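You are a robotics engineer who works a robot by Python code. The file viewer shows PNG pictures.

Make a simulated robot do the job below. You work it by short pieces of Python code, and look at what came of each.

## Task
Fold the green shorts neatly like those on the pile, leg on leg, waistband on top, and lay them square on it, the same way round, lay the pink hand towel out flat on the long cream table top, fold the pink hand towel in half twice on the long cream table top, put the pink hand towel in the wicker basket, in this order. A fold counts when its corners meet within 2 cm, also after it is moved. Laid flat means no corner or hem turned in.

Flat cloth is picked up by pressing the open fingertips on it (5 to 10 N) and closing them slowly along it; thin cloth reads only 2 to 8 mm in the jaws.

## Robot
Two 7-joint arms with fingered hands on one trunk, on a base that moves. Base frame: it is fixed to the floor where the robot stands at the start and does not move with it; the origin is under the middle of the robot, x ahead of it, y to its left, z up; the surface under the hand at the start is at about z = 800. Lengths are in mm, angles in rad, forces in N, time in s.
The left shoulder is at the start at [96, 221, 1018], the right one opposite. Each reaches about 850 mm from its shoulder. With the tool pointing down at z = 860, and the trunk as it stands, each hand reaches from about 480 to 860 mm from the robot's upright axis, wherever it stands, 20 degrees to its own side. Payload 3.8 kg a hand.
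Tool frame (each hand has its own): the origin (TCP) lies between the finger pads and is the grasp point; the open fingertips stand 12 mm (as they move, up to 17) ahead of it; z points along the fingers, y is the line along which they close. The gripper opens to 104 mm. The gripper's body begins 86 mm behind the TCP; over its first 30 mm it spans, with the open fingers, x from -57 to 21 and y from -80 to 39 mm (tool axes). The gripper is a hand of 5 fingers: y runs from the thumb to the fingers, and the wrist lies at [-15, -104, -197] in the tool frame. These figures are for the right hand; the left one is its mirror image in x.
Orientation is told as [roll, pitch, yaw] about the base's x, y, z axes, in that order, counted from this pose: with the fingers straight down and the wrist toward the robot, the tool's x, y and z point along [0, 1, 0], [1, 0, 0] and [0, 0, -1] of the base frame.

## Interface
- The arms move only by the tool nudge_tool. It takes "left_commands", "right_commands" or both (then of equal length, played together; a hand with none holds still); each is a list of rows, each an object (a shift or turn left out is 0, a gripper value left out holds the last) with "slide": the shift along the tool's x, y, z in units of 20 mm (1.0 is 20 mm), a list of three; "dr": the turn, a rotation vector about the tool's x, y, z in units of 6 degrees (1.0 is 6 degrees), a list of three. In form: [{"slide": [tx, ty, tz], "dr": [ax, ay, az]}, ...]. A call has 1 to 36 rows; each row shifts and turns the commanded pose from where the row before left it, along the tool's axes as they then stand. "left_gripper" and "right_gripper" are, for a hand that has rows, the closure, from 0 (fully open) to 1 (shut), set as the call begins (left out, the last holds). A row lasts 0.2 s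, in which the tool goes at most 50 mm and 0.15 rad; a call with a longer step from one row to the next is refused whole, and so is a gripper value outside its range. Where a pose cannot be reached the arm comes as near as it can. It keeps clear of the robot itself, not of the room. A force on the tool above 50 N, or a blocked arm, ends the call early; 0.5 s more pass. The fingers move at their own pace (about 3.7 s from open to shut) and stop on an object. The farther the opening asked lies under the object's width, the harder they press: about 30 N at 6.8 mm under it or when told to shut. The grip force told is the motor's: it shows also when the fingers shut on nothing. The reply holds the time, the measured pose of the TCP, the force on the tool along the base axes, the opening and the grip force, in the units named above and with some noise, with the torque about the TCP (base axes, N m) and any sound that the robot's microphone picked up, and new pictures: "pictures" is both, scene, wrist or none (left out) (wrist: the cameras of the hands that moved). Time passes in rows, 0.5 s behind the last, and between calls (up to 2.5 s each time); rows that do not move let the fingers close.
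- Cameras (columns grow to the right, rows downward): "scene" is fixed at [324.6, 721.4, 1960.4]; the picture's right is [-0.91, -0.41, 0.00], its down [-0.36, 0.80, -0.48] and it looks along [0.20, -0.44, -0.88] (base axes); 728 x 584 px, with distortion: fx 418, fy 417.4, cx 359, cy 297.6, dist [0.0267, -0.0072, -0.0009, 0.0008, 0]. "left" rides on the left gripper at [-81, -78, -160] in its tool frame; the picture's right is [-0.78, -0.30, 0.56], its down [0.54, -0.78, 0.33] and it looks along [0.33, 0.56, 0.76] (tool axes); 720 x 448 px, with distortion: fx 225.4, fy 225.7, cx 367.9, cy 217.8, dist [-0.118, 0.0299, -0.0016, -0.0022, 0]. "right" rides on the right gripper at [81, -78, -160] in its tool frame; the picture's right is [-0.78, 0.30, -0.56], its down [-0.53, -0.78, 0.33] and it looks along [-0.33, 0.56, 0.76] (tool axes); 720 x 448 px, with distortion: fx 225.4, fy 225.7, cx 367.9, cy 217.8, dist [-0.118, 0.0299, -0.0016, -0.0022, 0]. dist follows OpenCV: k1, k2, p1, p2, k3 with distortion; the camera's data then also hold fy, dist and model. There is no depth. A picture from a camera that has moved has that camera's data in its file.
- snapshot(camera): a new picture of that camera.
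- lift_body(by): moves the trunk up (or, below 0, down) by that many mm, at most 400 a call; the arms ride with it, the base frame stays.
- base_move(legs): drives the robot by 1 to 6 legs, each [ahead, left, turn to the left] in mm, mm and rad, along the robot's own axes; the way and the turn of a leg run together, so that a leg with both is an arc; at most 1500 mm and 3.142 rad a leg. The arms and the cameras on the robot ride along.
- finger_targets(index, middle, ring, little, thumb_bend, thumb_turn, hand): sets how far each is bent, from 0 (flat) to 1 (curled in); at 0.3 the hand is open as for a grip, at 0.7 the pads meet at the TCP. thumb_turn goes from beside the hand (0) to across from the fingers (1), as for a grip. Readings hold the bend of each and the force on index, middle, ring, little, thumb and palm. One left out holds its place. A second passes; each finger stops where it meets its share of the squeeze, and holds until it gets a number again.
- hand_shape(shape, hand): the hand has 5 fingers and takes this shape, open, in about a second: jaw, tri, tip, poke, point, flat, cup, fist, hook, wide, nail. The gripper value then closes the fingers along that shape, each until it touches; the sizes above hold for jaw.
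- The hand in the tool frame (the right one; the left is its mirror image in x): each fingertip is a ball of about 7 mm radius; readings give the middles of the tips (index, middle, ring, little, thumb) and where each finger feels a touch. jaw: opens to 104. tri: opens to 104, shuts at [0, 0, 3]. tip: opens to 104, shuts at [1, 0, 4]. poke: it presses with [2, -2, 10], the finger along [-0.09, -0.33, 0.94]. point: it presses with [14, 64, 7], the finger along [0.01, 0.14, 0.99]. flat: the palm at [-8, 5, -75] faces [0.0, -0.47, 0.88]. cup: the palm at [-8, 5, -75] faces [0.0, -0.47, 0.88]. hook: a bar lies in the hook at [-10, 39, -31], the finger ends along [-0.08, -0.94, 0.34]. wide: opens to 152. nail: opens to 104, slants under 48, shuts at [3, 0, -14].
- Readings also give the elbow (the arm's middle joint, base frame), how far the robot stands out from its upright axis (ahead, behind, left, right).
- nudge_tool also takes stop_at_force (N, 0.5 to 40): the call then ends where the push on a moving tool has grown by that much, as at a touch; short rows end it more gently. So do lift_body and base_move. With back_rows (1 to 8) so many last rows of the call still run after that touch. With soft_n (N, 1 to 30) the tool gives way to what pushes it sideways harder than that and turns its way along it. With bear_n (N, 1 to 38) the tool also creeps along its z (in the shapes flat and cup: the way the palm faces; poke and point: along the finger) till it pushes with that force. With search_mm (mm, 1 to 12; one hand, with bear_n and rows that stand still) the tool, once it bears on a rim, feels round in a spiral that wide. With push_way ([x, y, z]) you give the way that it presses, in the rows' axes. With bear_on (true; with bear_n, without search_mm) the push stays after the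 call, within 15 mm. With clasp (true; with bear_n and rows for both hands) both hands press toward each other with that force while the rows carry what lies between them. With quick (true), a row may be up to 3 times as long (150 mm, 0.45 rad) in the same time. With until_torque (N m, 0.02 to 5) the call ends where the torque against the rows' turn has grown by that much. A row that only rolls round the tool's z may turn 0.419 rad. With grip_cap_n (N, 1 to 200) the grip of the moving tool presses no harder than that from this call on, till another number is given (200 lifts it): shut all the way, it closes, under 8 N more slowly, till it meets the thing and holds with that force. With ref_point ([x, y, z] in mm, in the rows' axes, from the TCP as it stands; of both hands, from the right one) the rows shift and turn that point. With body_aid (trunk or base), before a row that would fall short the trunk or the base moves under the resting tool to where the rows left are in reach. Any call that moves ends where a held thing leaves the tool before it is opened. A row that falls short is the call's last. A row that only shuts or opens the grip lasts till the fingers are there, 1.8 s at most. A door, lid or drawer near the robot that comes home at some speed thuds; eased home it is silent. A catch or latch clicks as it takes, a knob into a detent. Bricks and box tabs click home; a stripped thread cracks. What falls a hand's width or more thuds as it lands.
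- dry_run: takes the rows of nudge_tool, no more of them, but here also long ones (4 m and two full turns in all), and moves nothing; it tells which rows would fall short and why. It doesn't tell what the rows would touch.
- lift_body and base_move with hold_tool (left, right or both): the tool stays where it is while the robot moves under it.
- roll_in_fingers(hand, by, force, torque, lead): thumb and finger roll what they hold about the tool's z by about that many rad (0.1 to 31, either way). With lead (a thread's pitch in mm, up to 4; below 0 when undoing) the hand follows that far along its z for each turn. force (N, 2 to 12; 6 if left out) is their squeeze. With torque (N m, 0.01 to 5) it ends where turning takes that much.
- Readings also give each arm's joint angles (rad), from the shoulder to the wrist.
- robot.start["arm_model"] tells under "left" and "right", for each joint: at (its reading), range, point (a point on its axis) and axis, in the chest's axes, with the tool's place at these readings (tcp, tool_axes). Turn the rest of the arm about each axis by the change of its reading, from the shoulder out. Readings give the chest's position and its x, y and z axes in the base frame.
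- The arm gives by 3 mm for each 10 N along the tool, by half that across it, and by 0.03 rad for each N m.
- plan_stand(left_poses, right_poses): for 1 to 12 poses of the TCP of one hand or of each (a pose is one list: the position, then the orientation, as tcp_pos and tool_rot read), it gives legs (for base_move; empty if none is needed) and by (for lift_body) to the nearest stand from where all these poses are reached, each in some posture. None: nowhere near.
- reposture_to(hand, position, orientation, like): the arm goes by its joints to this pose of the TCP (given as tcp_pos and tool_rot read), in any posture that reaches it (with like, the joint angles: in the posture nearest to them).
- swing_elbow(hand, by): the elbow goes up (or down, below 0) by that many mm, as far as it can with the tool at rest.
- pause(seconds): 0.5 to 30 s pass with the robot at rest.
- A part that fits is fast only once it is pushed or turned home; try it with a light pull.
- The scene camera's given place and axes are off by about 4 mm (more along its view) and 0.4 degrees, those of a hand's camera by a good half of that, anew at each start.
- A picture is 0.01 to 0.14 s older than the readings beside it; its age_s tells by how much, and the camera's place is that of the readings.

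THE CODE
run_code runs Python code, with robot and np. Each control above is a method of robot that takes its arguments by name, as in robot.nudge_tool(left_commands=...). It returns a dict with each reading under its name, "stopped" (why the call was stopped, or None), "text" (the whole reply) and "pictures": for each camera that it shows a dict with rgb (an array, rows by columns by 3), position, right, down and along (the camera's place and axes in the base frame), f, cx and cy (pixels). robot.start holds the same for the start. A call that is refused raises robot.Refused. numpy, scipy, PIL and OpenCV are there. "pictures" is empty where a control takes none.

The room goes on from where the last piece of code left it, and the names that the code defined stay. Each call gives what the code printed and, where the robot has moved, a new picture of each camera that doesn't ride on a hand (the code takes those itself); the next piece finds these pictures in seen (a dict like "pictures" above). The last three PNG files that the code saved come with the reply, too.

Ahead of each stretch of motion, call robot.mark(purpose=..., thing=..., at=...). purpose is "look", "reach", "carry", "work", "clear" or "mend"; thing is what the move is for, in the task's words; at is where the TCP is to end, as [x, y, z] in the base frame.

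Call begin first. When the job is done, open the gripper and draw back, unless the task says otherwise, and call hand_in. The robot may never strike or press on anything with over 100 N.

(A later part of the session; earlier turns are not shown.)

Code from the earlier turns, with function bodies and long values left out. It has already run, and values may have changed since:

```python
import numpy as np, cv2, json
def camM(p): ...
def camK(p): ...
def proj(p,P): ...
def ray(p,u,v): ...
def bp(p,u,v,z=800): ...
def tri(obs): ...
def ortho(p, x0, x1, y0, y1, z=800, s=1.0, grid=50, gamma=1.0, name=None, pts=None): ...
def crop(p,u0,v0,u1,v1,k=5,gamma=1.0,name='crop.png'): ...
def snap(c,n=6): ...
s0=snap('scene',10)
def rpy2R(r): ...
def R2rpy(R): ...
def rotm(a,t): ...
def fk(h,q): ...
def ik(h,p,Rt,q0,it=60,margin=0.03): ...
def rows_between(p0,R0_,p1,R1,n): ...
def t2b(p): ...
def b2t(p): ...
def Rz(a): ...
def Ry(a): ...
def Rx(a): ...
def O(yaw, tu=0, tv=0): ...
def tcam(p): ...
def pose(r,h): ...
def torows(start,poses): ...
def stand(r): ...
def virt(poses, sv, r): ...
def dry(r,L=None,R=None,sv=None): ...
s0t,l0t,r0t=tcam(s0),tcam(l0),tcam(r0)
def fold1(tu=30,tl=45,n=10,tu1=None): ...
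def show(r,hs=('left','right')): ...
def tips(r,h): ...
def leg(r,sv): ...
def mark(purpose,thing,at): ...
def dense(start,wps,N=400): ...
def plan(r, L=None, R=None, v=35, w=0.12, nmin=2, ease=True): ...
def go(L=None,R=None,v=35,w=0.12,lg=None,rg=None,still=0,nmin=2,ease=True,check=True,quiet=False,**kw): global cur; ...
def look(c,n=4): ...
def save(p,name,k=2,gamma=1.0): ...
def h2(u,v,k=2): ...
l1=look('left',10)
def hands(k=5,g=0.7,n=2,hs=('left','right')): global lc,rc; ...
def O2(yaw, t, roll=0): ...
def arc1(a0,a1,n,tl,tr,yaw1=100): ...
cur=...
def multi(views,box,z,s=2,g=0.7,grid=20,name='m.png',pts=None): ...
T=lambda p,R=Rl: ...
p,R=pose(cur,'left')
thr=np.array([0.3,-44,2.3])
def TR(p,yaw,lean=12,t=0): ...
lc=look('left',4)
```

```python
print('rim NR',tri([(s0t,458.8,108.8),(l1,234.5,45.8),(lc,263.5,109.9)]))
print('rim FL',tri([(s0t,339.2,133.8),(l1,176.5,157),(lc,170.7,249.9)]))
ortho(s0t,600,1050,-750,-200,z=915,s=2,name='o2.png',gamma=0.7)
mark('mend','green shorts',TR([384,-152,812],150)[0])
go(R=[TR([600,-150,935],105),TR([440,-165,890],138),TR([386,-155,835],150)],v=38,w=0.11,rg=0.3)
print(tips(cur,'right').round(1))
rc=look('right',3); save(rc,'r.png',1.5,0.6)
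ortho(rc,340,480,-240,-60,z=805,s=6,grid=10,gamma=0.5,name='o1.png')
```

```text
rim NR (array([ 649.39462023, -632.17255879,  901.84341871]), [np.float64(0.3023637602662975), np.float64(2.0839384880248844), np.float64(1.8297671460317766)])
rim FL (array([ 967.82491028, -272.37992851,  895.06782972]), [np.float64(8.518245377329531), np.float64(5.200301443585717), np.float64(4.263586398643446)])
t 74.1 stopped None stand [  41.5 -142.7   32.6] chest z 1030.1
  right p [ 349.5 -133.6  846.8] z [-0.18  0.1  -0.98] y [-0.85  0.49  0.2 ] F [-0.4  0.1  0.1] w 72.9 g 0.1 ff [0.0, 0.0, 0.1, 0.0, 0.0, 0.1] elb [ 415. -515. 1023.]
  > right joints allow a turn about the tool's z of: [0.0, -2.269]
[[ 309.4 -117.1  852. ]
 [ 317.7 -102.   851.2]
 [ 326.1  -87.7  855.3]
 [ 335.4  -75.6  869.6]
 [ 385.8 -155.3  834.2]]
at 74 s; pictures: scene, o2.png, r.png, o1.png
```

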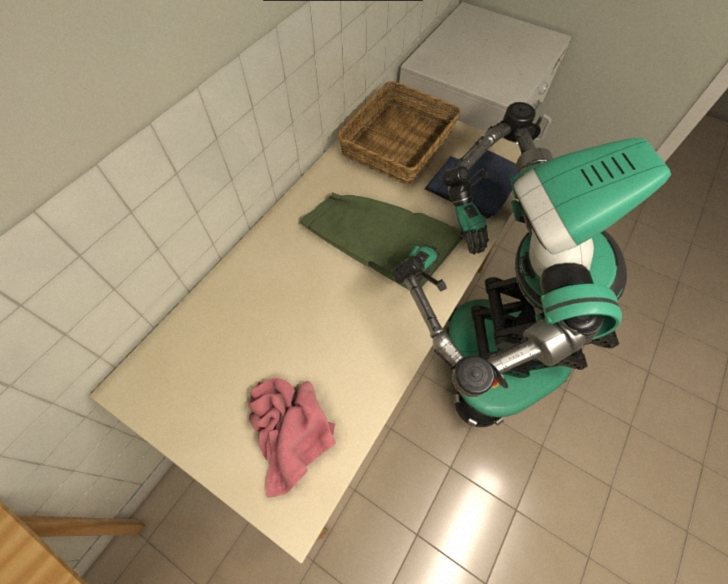

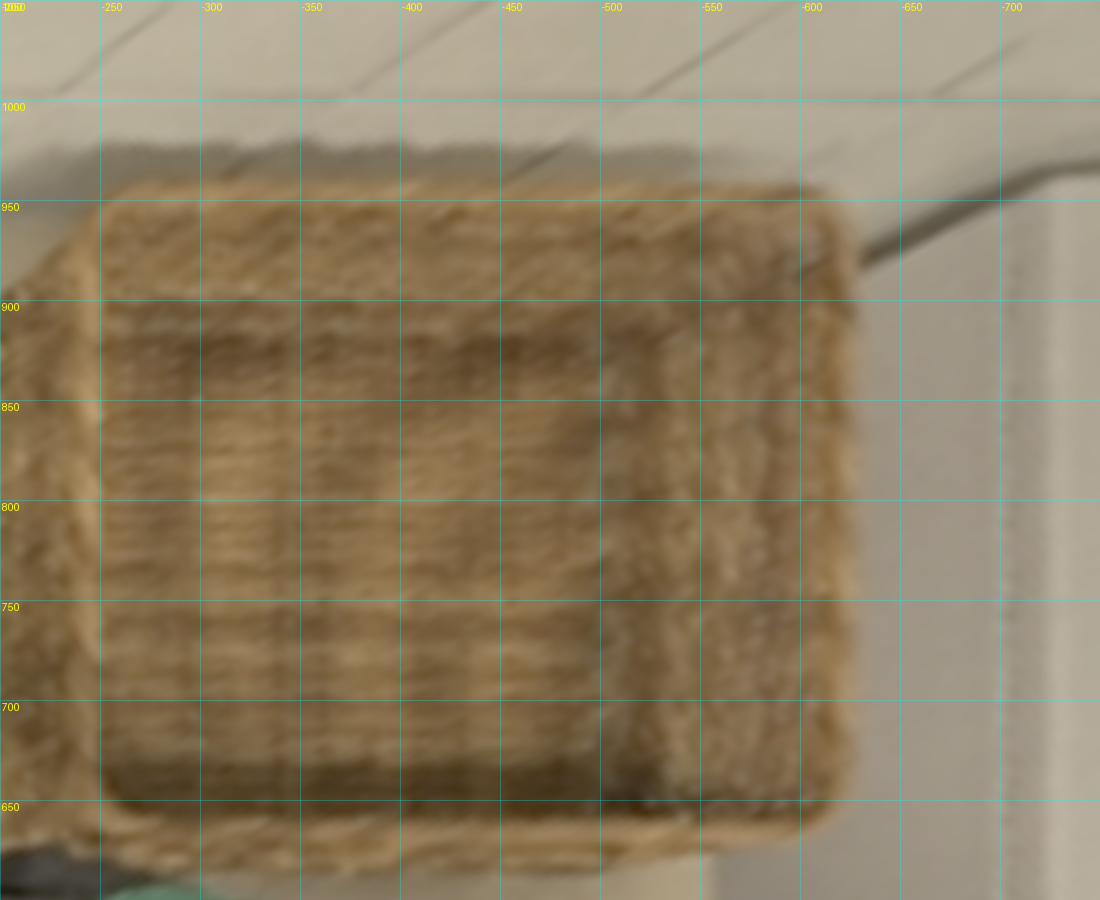

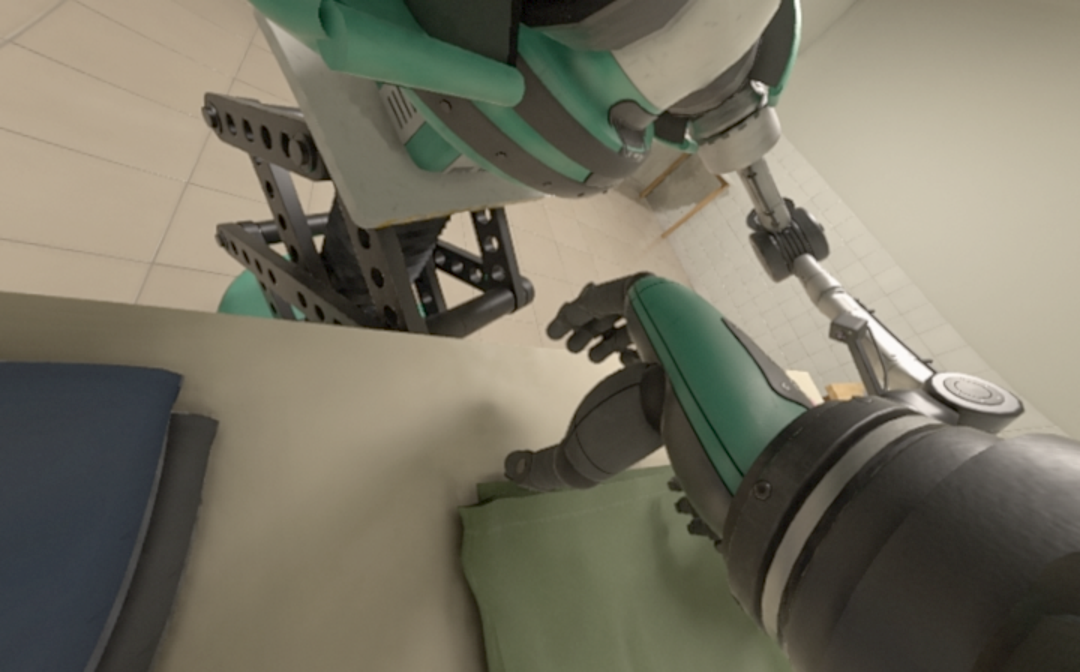

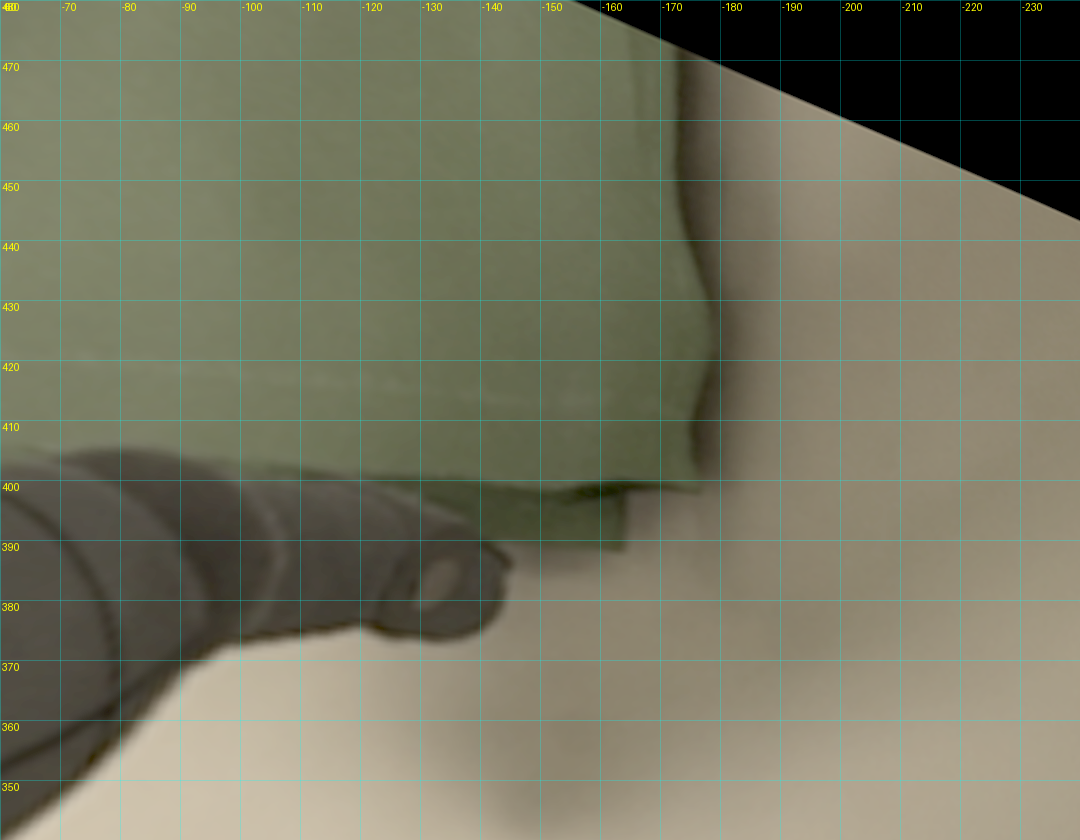

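```python
go(R=[TR([390.5,-152,816],150)],v=8,quiet=True)
pR,RR=pose(cur,'right')
cur=robot.nudge_tool(right_commands=[{}]*6,bear_n=5,push_way=[float(x) for x in RR.T@np.array([0,0,-1.])]); show(cur); print(tips(cur,'right').round(1))
rc=look('right',2); ortho(rc,340,480,-240,-60,z=805,s=4,grid=10,gamma=0.5,name='o0.png')
p,R=pose(cur,'left')
go(L=[(p+[-2,14,-0.3],R)],v=3,ease=False)
print(tips(cur,'left').round(1))
lc=look('left',3); ortho(lc,350,650,-220,150,z=808,s=3,grid=20,gamma=0.5,name='o1.png')
rc=look('right',2); ortho(rc,340,480,-240,-60,z=805,s=4,grid=10,gamma=0.5,name='o2.png')
```

```text
t 76.9 stopped None stand [  41.5 -142.7   32.6] chest z 1030.1
  left p [426.   29.2 825.9] z [-0.   -0.21 -0.98] y [ 0.   -0.98  0.21] F [ 1.4 -0.9  1.7] w 75.7 g 0.1 ff [0.0, 0.0, 0.0, 0.1, 0.0, 0.0] elb [159. 337. 963.]
  right p [ 354.9 -130.5  823.6] z [-0.18  0.1  -0.98] y [-0.85  0.49  0.21] F [-0.6  0.4  4.9] w 72.5 g 0.1 ff [0.0, 0.0, 0.0, 0.0, 0.0, 0.1] elb [ 421. -510. 1018.]
  > left_mean force: [0.95, -0.93, 1.18]
  > right_mean force: [-0.31, 0.38, 2.25]
  > right joints allow a turn about the tool's z of: [0.0, -2.269]
[[ 314.8 -114.2  828.9]
 [ 323.1  -99.   828. ]
 [ 331.4  -84.7  832. ]
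 [ 340.8  -72.6  846.3]
 [ 391.2 -152.2  810.9]]
t 78.3 stopped None stand [  41.5 -142.7   32.6] chest z 1030.1
  left p [424.2  43.1 825.5] z [-0.   -0.21 -0.98] y [ 0.   -0.98  0.21] F [ 1.  -2.3  3.5] w 72.2 g 0.0 ff [0.0, 0.0, 0.0, 0.1, 0.0, 0.0] elb [151. 340. 961.]
  > left joints allow a turn about the tool's z of: [2.269, -4.189]
[[ 4.180e+02 -2.000e-01  8.306e+02]
 [ 4.350e+02 -2.000e-01  8.308e+02]
 [ 4.509e+02  8.000e-01  8.338e+02]
 [ 4.655e+02  2.400e+00  8.473e+02]
 [ 4.245e+02  8.560e+01  8.138e+02]]
at 78 s; pictures: scene, o0.png, o1.png, o2.png
```

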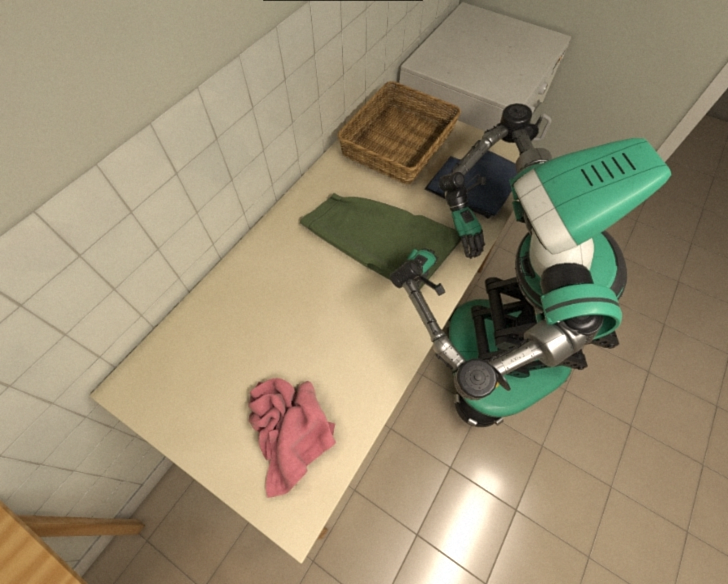

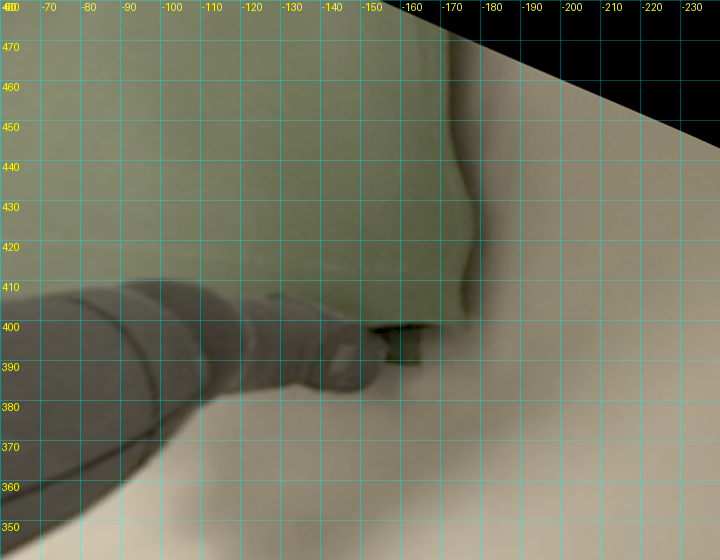

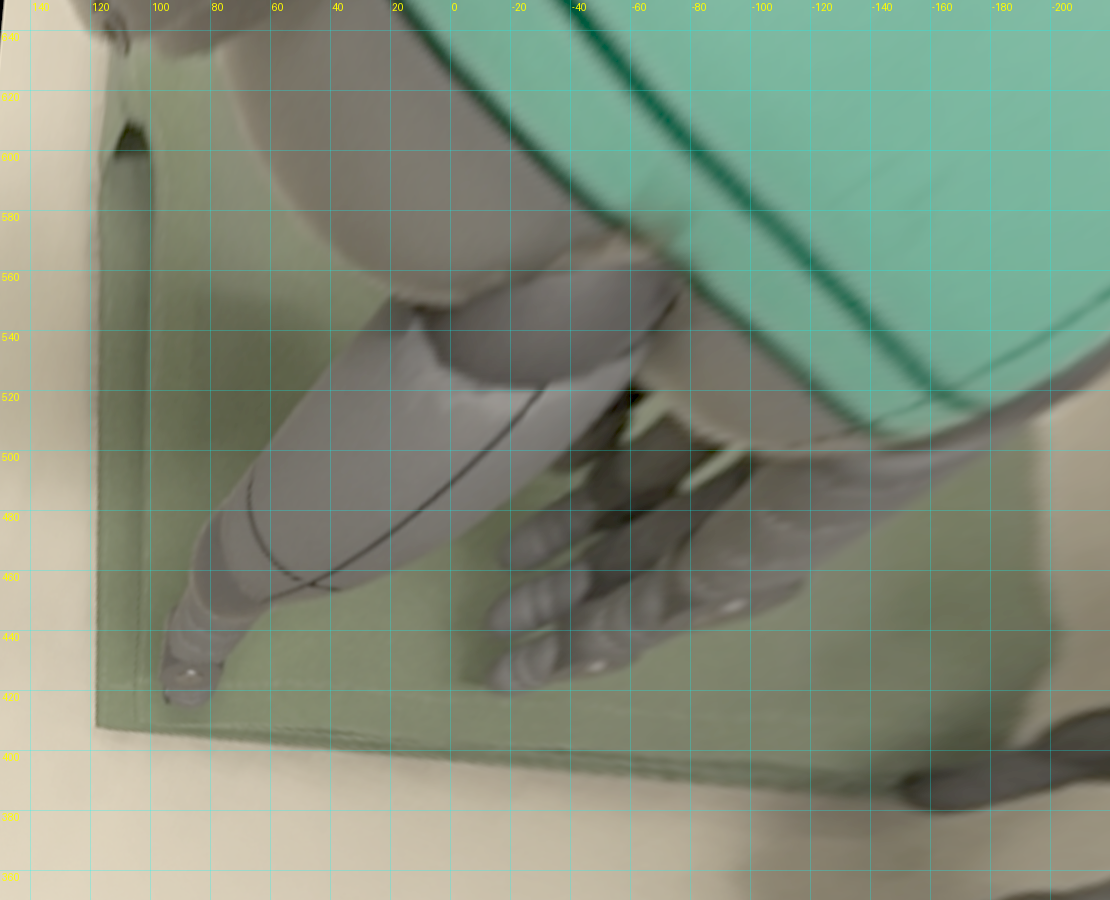

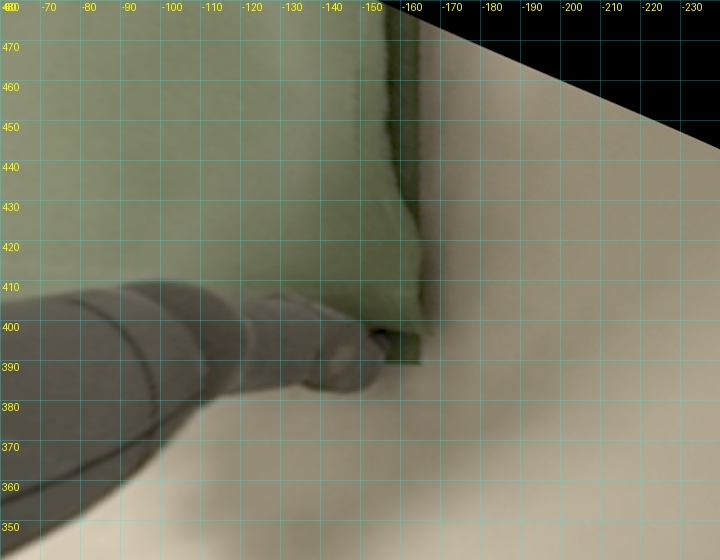

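```python
np.set_printoptions(suppress=True)
p,R=pose(cur,'left')
go(L=[(p+[-4,13.5,0.2],R)],v=3,ease=False,quiet=True)
pL,RL=pose(cur,'left'); pR,RR=pose(cur,'right')
mark('clear','green shorts',pL+[0,0,60])
go(L=[(pL+[0,0,25],RL),(pL+[10,10,65],RL)],R=[(pR+[-6,0,25],RR),(pR+[10,-5,70],RR)],v=20)
lc=look('left',3); rc=look('right',3); sc=look('scene',4)
multi([lc,rc],(350,650,-220,150),808,s=2.1,g=0.5,name='o1.png')
ortho(sc,350,950,-280,250,z=808,s=1.7,gamma=0.7,name='o2.png')
```

```text
t 81.5 stopped None stand [  41.5 -142.7   32.6] chest z 1030.0
  left p [430.2  67.2 890.3] z [-0.   -0.21 -0.98] y [-0.   -0.98  0.21] F [ 0.4 -0.  -0.2] w 71.4 g 0.1 ff [0.0, 0.0, 0.1, 0.1, 0.1, 0.0] elb [154. 344. 989.]
  right p [ 364.3 -135.3  892.4] z [-0.19  0.1  -0.98] y [-0.85  0.49  0.21] F [-0.4  0.4 -0.3] w 75.3 g 0.2 ff [0.1, 0.0, 0.0, 0.1, 0.0, 0.1] elb [ 419. -512. 1025.]
  > left joints allow a turn about the tool's z of: [2.094, -4.363]
  > right joints allow a turn about the tool's z of: [0.175, -2.443]
at 82 s; pictures: scene, o1.png, o2.png
```

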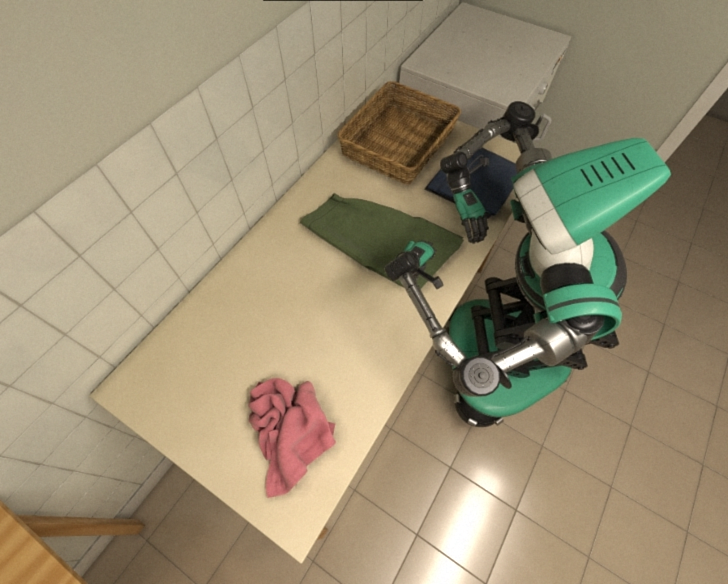

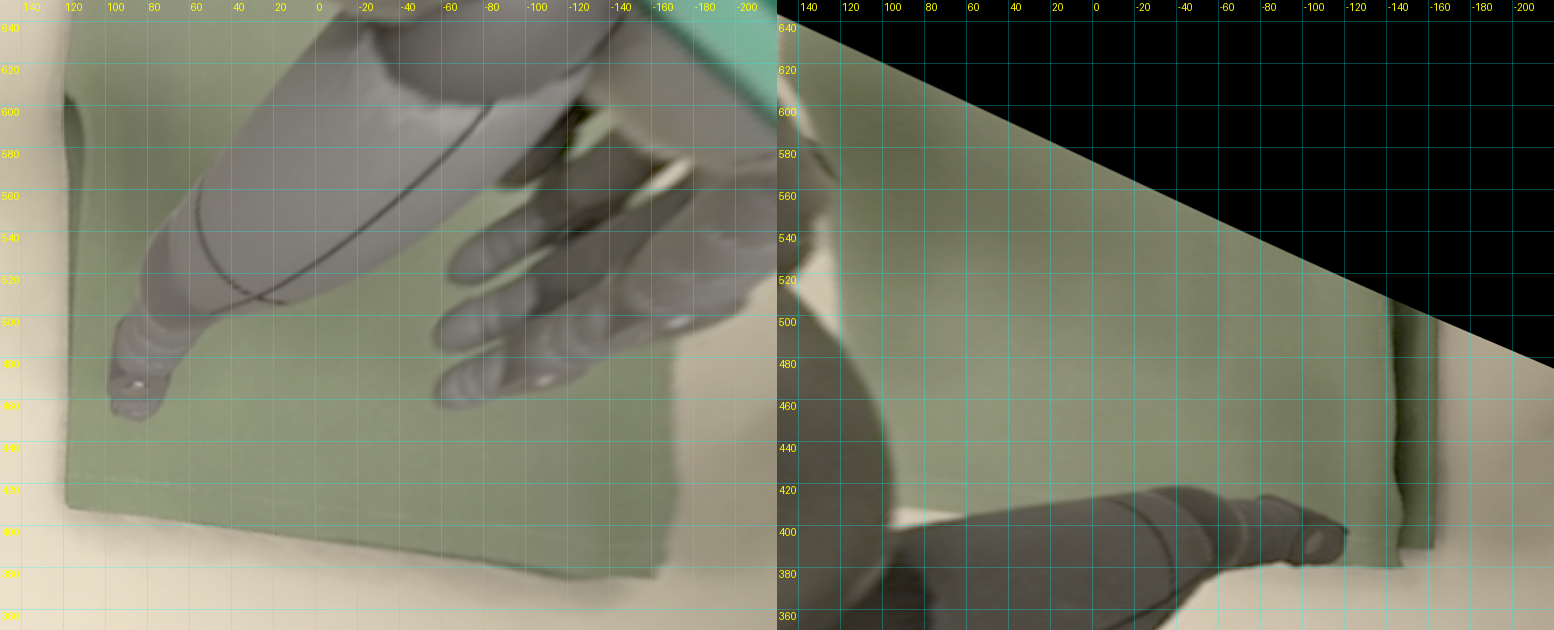

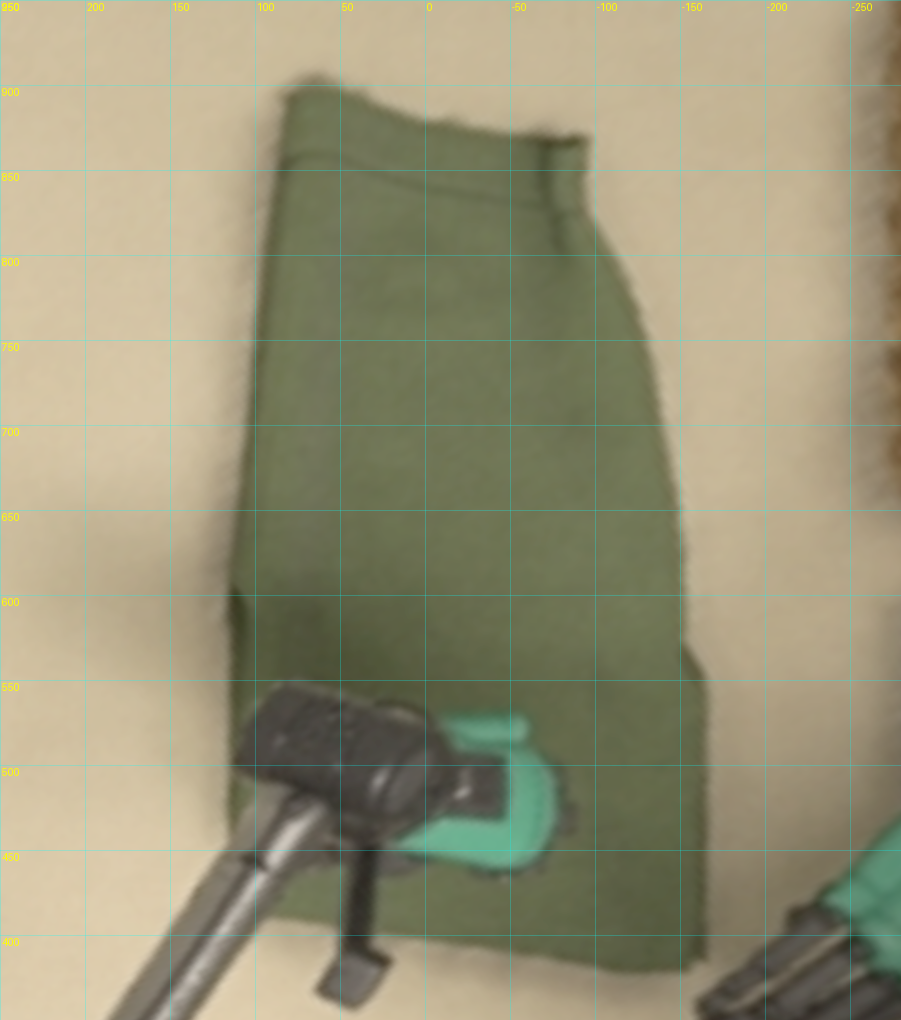

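```python
sv=(-60,25,-5)
def Hh(h,yaw,out=6,pitch=0):
    # out: wrist leans outward; pitch>0: fingers point ahead
    return O(yaw)@Ry(out if h=='right' else -out)@Rx(-pitch)
print(Hh('right',0,10)[:,2],Hh('left',0,10)[:,2],Hh('left',0,0,30)[:,2])
for yi,out in((0,0),(0,5),(5,5),(8,6)):
    print(yi,out,dry(cur,L=[([520,110,900],O(-45)),([603,88,860],Hh('left',-5-yi,out)),([603,88,815],Hh('left',-5-yi,out))],
       R=[([450,-180,900],O(70)),([585,-124,860],Hh('right',-5+yi,out)),([585,-124,815],Hh('right',-5+yi,out))],sv=sv)[:300])
mark('reach','green shorts',[594,-18,860])
cur=robot.base_move(legs=[leg(cur,sv)]); show(cur)
sc=look('scene',8)
ortho(sc,280,950,-700,200,z=810,s=1.7,gamma=0.6,name='o1.png')
```

```text
[ 0.          0.17364818 -0.98480775] [ 0.         -0.17364818 -0.98480775] [ 0.5        0.        -0.8660254]
0 0 every row is in reach
0 5 every row is in reach
5 5 every row is in reach
8 6 every row is in reach
t 83.8 stopped None stand [-61.1  21.6  -4.2] chest z 1029.9
  left p [377.1 -42.  889.9] z [-0.13 -0.16 -0.98] y [-0.59 -0.78  0.21] F [ 0.3 -0.3 -0.1] w 71.4 g 0.1 ff [0.0, 0.1, 0.0, 0.0, 0.0, 0.0] elb [322. 347. 989.]
  right p [ 202.9 -164.5  892.1] z [-0.09  0.2  -0.98] y [-0.38  0.9   0.21] F [-0.3  0.5 -0.1] w 75.3 g 0.1 ff [0.0, 0.0, 0.0, 0.0, 0.0, 0.0] elb [  19. -497. 1025.]
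at 84 s; pictures: scene, o1.png
```

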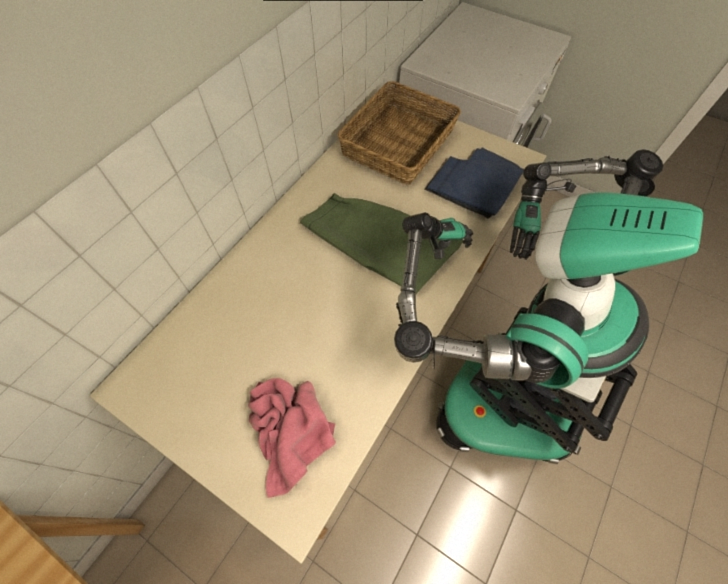

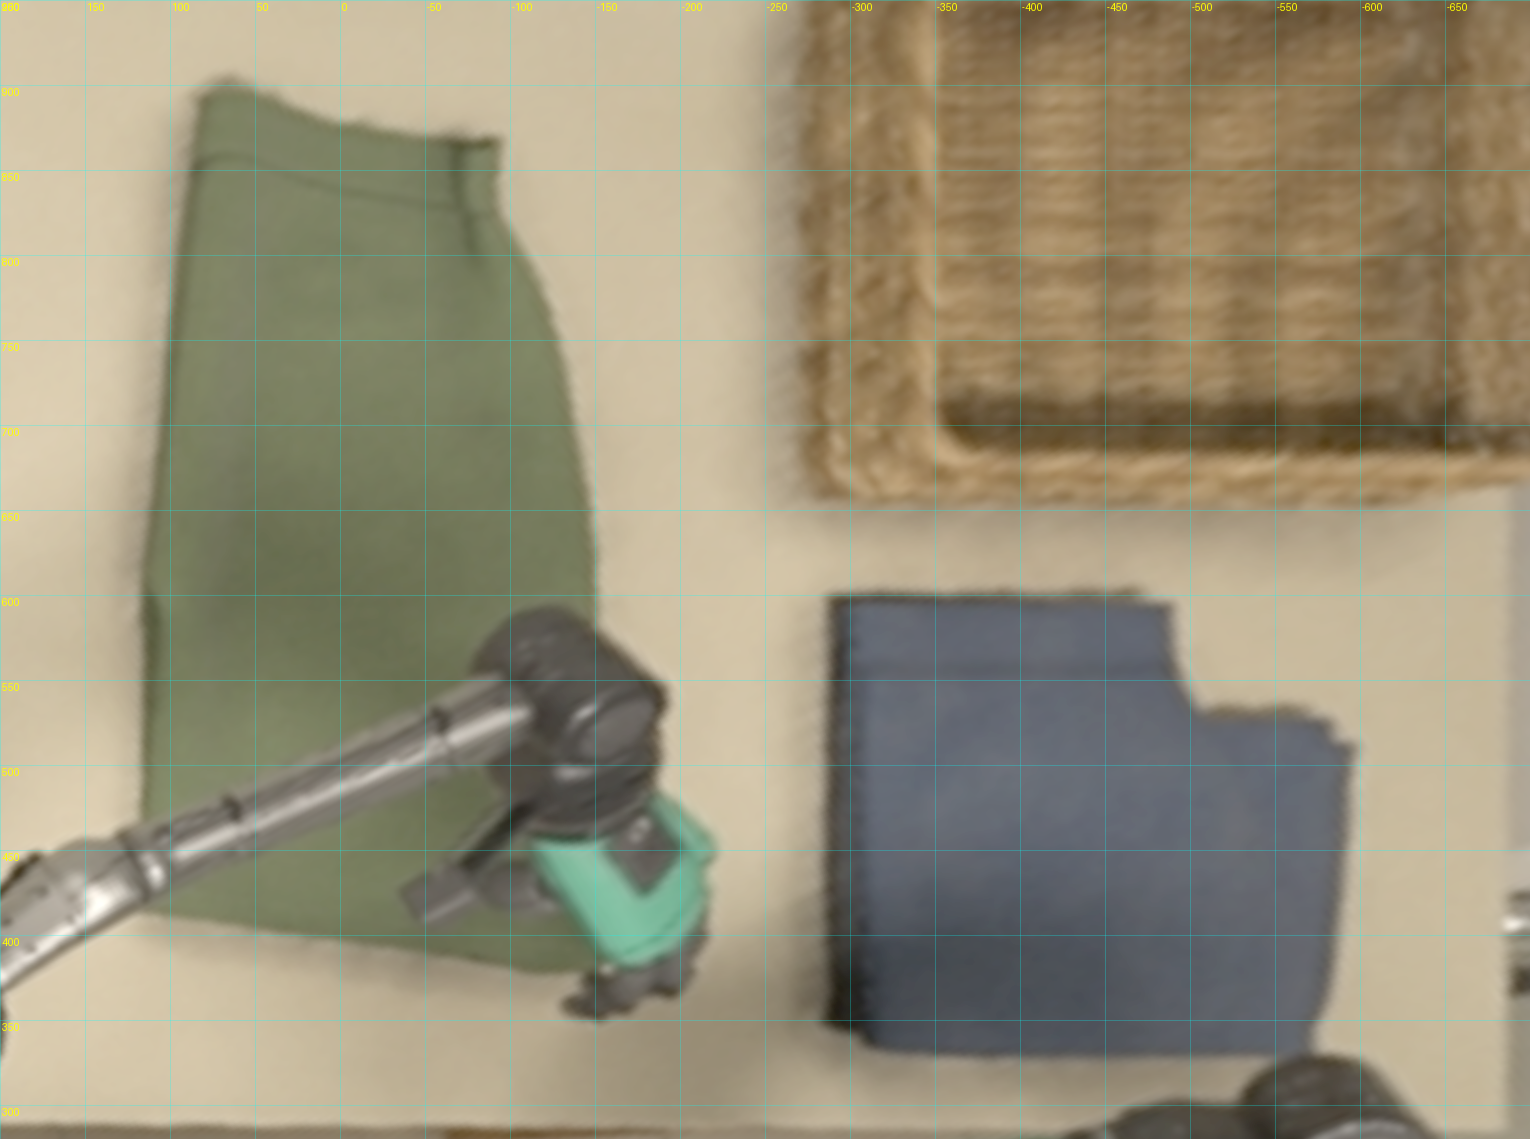

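```python
RL=Hh('left',-5.3,2); RR=Hh('right',-5.3,2)
mark('reach','green shorts',[599,-18,820])
go(L=[([500,60,900],O(-65,0,-5)),([600,86,880],Hh('left',-15,2)),([609,86,848],RL)],
   R=[([390,-200,915],O(65)),([570,-140,890],Hh('right',5,2)),([589,-122,848],RR)],v=40,w=0.135,lg=0.42,rg=0.42)
for h in('left','right'): print(h,tips(cur,h).round(1))
lc=look('left',3); rc=look('right',3)
multi([lc,rc],(350,920,-220,170),810,s=1.9,g=0.6,grid=50,name='o1.png',pts=list(tips(cur,'left'))+list(tips(cur,'right')))
save(lc,'l.png',1.5,0.7); save(rc,'r.png',1.5,0.7)
```

```text
t 88.2 stopped None stand [-61.2  21.8  -4.2] chest z 1030.4
  left p [608.7  87.6 849.1] z [ 0.   -0.03 -1.  ] y [ 1.   -0.09  0.  ] F [0.4 0.3 0. ] w 58.9 g 0.0 ff [0.1, 0.0, 0.0, 0.1, 0.1, 0.0] elb [ 307.  381. 1038.]
  right p [ 588.1 -120.7  849.4] z [ 0.    0.03 -1.  ] y [ 1.   -0.09  0.  ] F [-0.1  0.3 -0.1] w 60.5 g 0.1 ff [0.0, 0.0, 0.0, 0.1, 0.1, 0.0] elb [ 260. -372. 1004.]
  > left joints allow a turn about the tool's z of: [1.92, -1.92]
  > right joints allow a turn about the tool's z of: [1.745, -1.92]
left [[645.   78.6 845.6]
 [647.   95.2 845.1]
 [649.2 111.2 848.3]
 [648.5 125.8 858.7]
 [571.   91.2 846.6]]
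right [[ 625.1 -117.4  845.5]
 [ 623.9 -134.7  844.3]
 [ 622.8 -151.7  847.3]
 [ 624.1 -167.2  860.3]
 [ 550.4 -117.1  846.4]]
at 88 s; pictures: scene, o1.png, l.png, r.png
```

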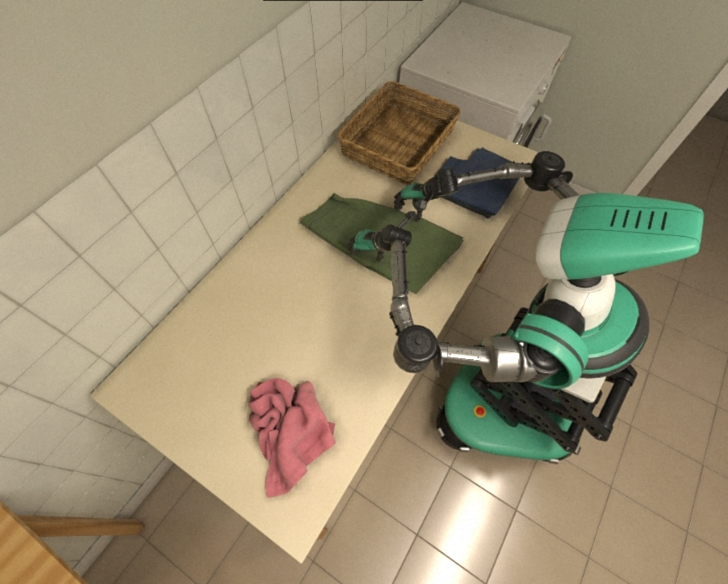

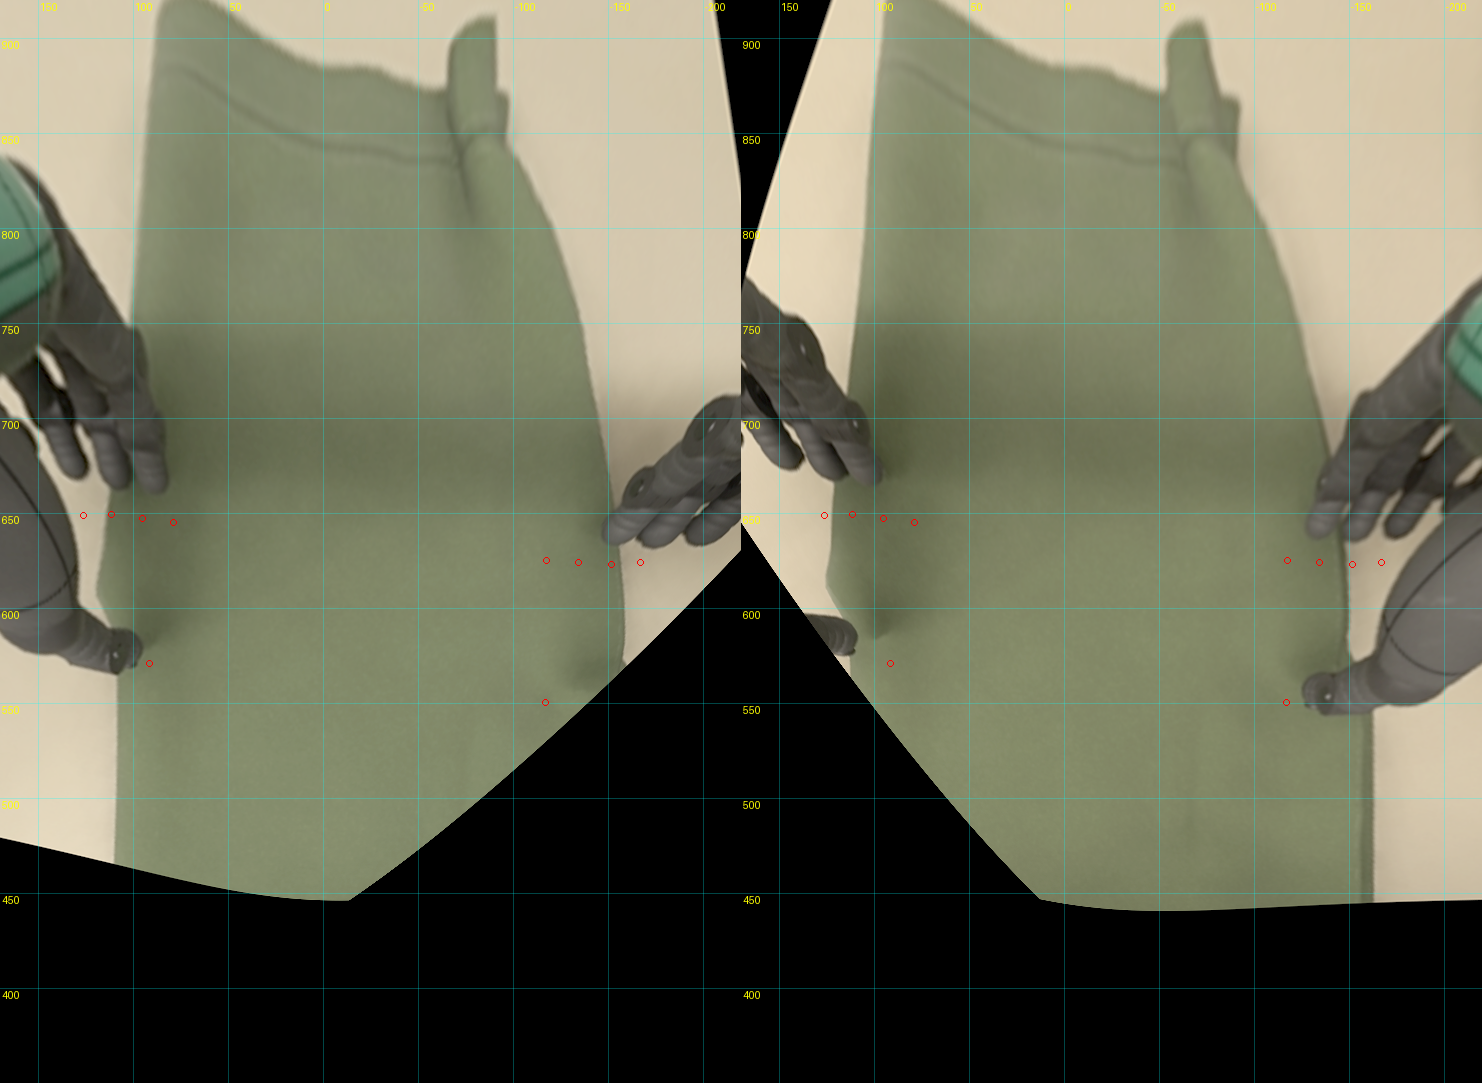

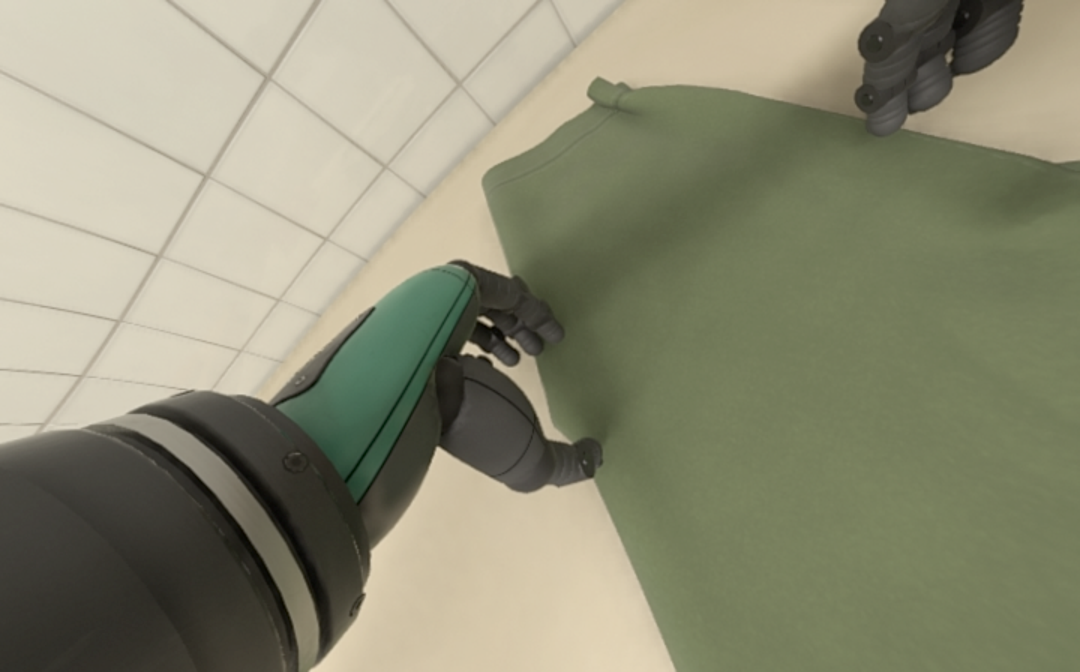

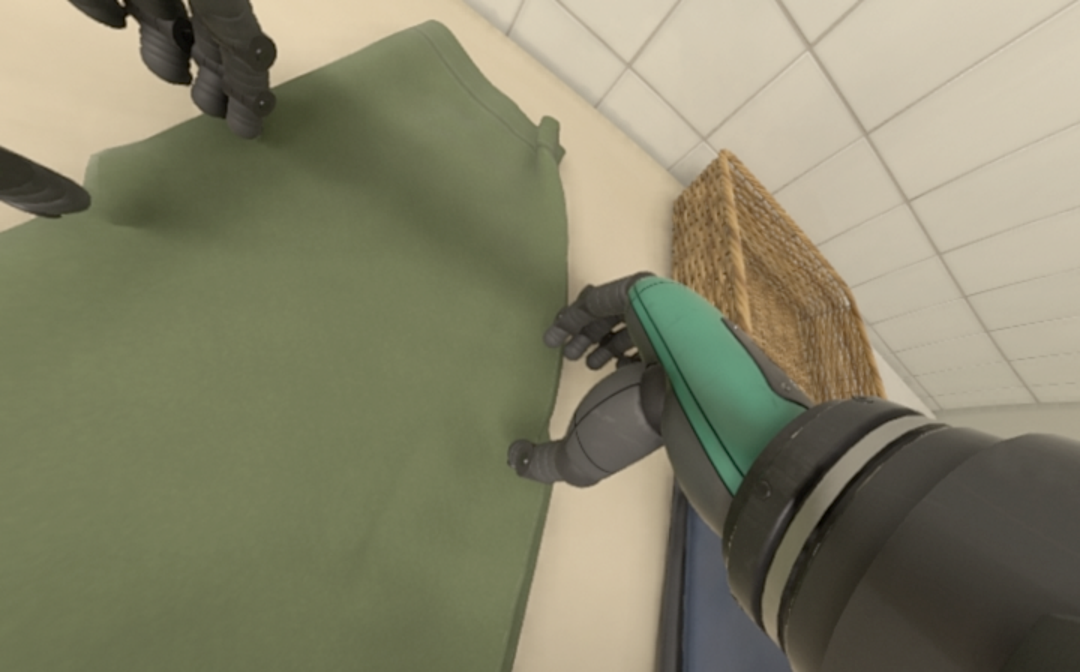

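```python
RL=Hh('left',-5.3,0,1.0); RR=Hh('right',-5.3,0,1.2)
go(L=[([609,82,824],RL)],R=[([589,-121,824],RR)],v=10,quiet=True)
cur=robot.nudge_tool(left_commands=[{}]*7,right_commands=[{}]*7,bear_n=8); show(cur)
for h in('left','right'): print(h,tips(cur,h).round(1))
mark('work','green shorts',[599,-18,818])
cur=robot.nudge_tool(left_commands=[{}]*14,right_commands=[{}]*14,bear_n=8,left_gripper=1,right_gripper=1); show(cur)
for h in('left','right'): print(h,tips(cur,h).round(1),cur[h+'_fingertips'])
hands(n=2)
save(lc,'l.png',1.5,0.7); save(rc,'r.png',1.5,0.7)
```

```text
t 91.7 stopped None stand [-61.2  21.8  -4.2] chest z 1030.6
  left p [608.9  80.4 815.3] z [ 0.02 -0.01 -1.  ] y [ 1.   -0.09  0.02] F [ 1.1 -0.   7.6] w 60.1 g 0.1 ff [0.0, 0.1, 0.1, 0.1, 0.1, 0.1] elb [ 311.  373. 1028.]
  right p [ 589.5 -120.9  817.9] z [ 0.02  0.   -1.  ] y [ 1.   -0.1   0.02] F [ 0.5 -0.1  7.8] w 60.1 g 0.1 ff [0.0, 0.1, 0.0, 0.0, 0.0, 0.1] elb [ 261. -370.  995.]
  > left_mean force: [0.76, 0.13, 3.88]
  > right_mean force: [0.24, 0.03, 5.34]
  > left joints allow a turn about the tool's z of: [1.92, -1.745]
  > right joints allow a turn about the tool's z of: [1.745, -1.92]
left [[645.2  71.3 812.2]
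 [647.1  87.8 811.9]
 [649.4 103.8 815.9]
 [648.6 118.2 826.6]
 [571.2  84.1 812.2]]
right [[ 626.6 -117.9  814.6]
 [ 625.4 -135.2  813.8]
 [ 624.1 -152.1  817.3]
 [ 625.1 -167.2  830.8]
 [ 552.  -117.2  814.1]]
t 97.4 stopped None stand [-61.2  21.8  -4.2] chest z 1030.6
  left p [608.5  80.4 816.4] z [ 0.02 -0.01 -1.  ] y [ 1.   -0.09  0.02] F [0.6 0.5 7.6] w 0.4 g 30.1 ff [0.1, 0.1, 0.0, 0.1, 0.0, 0.0] elb [ 311.  373. 1028.]
  right p [ 588.7 -120.   818.3] z [ 0.03  0.   -1.  ] y [ 1.   -0.09  0.03] F [-0.4  0.7  8.5] w 0.0 g 30.3 ff [0.0, 0.1, 0.1, 0.0, 0.1, 0.0] elb [ 260. -370.  994.]
  > left_mean force: [0.02, -0.13, 8.25]
  > right_mean force: [-0.33, 0.88, 8.16]
  > left joints allow a turn about the tool's z of: [1.92, -1.745]
  > right joints allow a turn about the tool's z of: [1.745, -1.92]
left [[608.4  74.1 811.8]
 [611.3  90.5 811.7]
 [611.9 108.2 815.1]
 [649.7 119.7 827.4]
 [589.9  82.5 814.8]] [[-6.3, 0.4, 4.6], [10.3, 1.8, 4.7], [28.0, 0.8, 1.2], [42.9, 37.6, -10.4], [0.4, -18.7, 1.2]]
right [[ 589.2 -114.3  815. ]
 [ 587.6 -130.9  813.6]
 [ 585.7 -148.   817.2]
 [ 586.9 -162.9  829.9]
 [ 568.7 -116.9  815.8]] [[5.7, -0.1, 3.3], [-11.0, -0.2, 4.7], [-28.2, -0.4, 1.0], [-42.8, 2.6, -11.7], [1.2, -20.2, 1.9]]
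at 97 s; pictures: scene, hands.png, l.png, r.png
```

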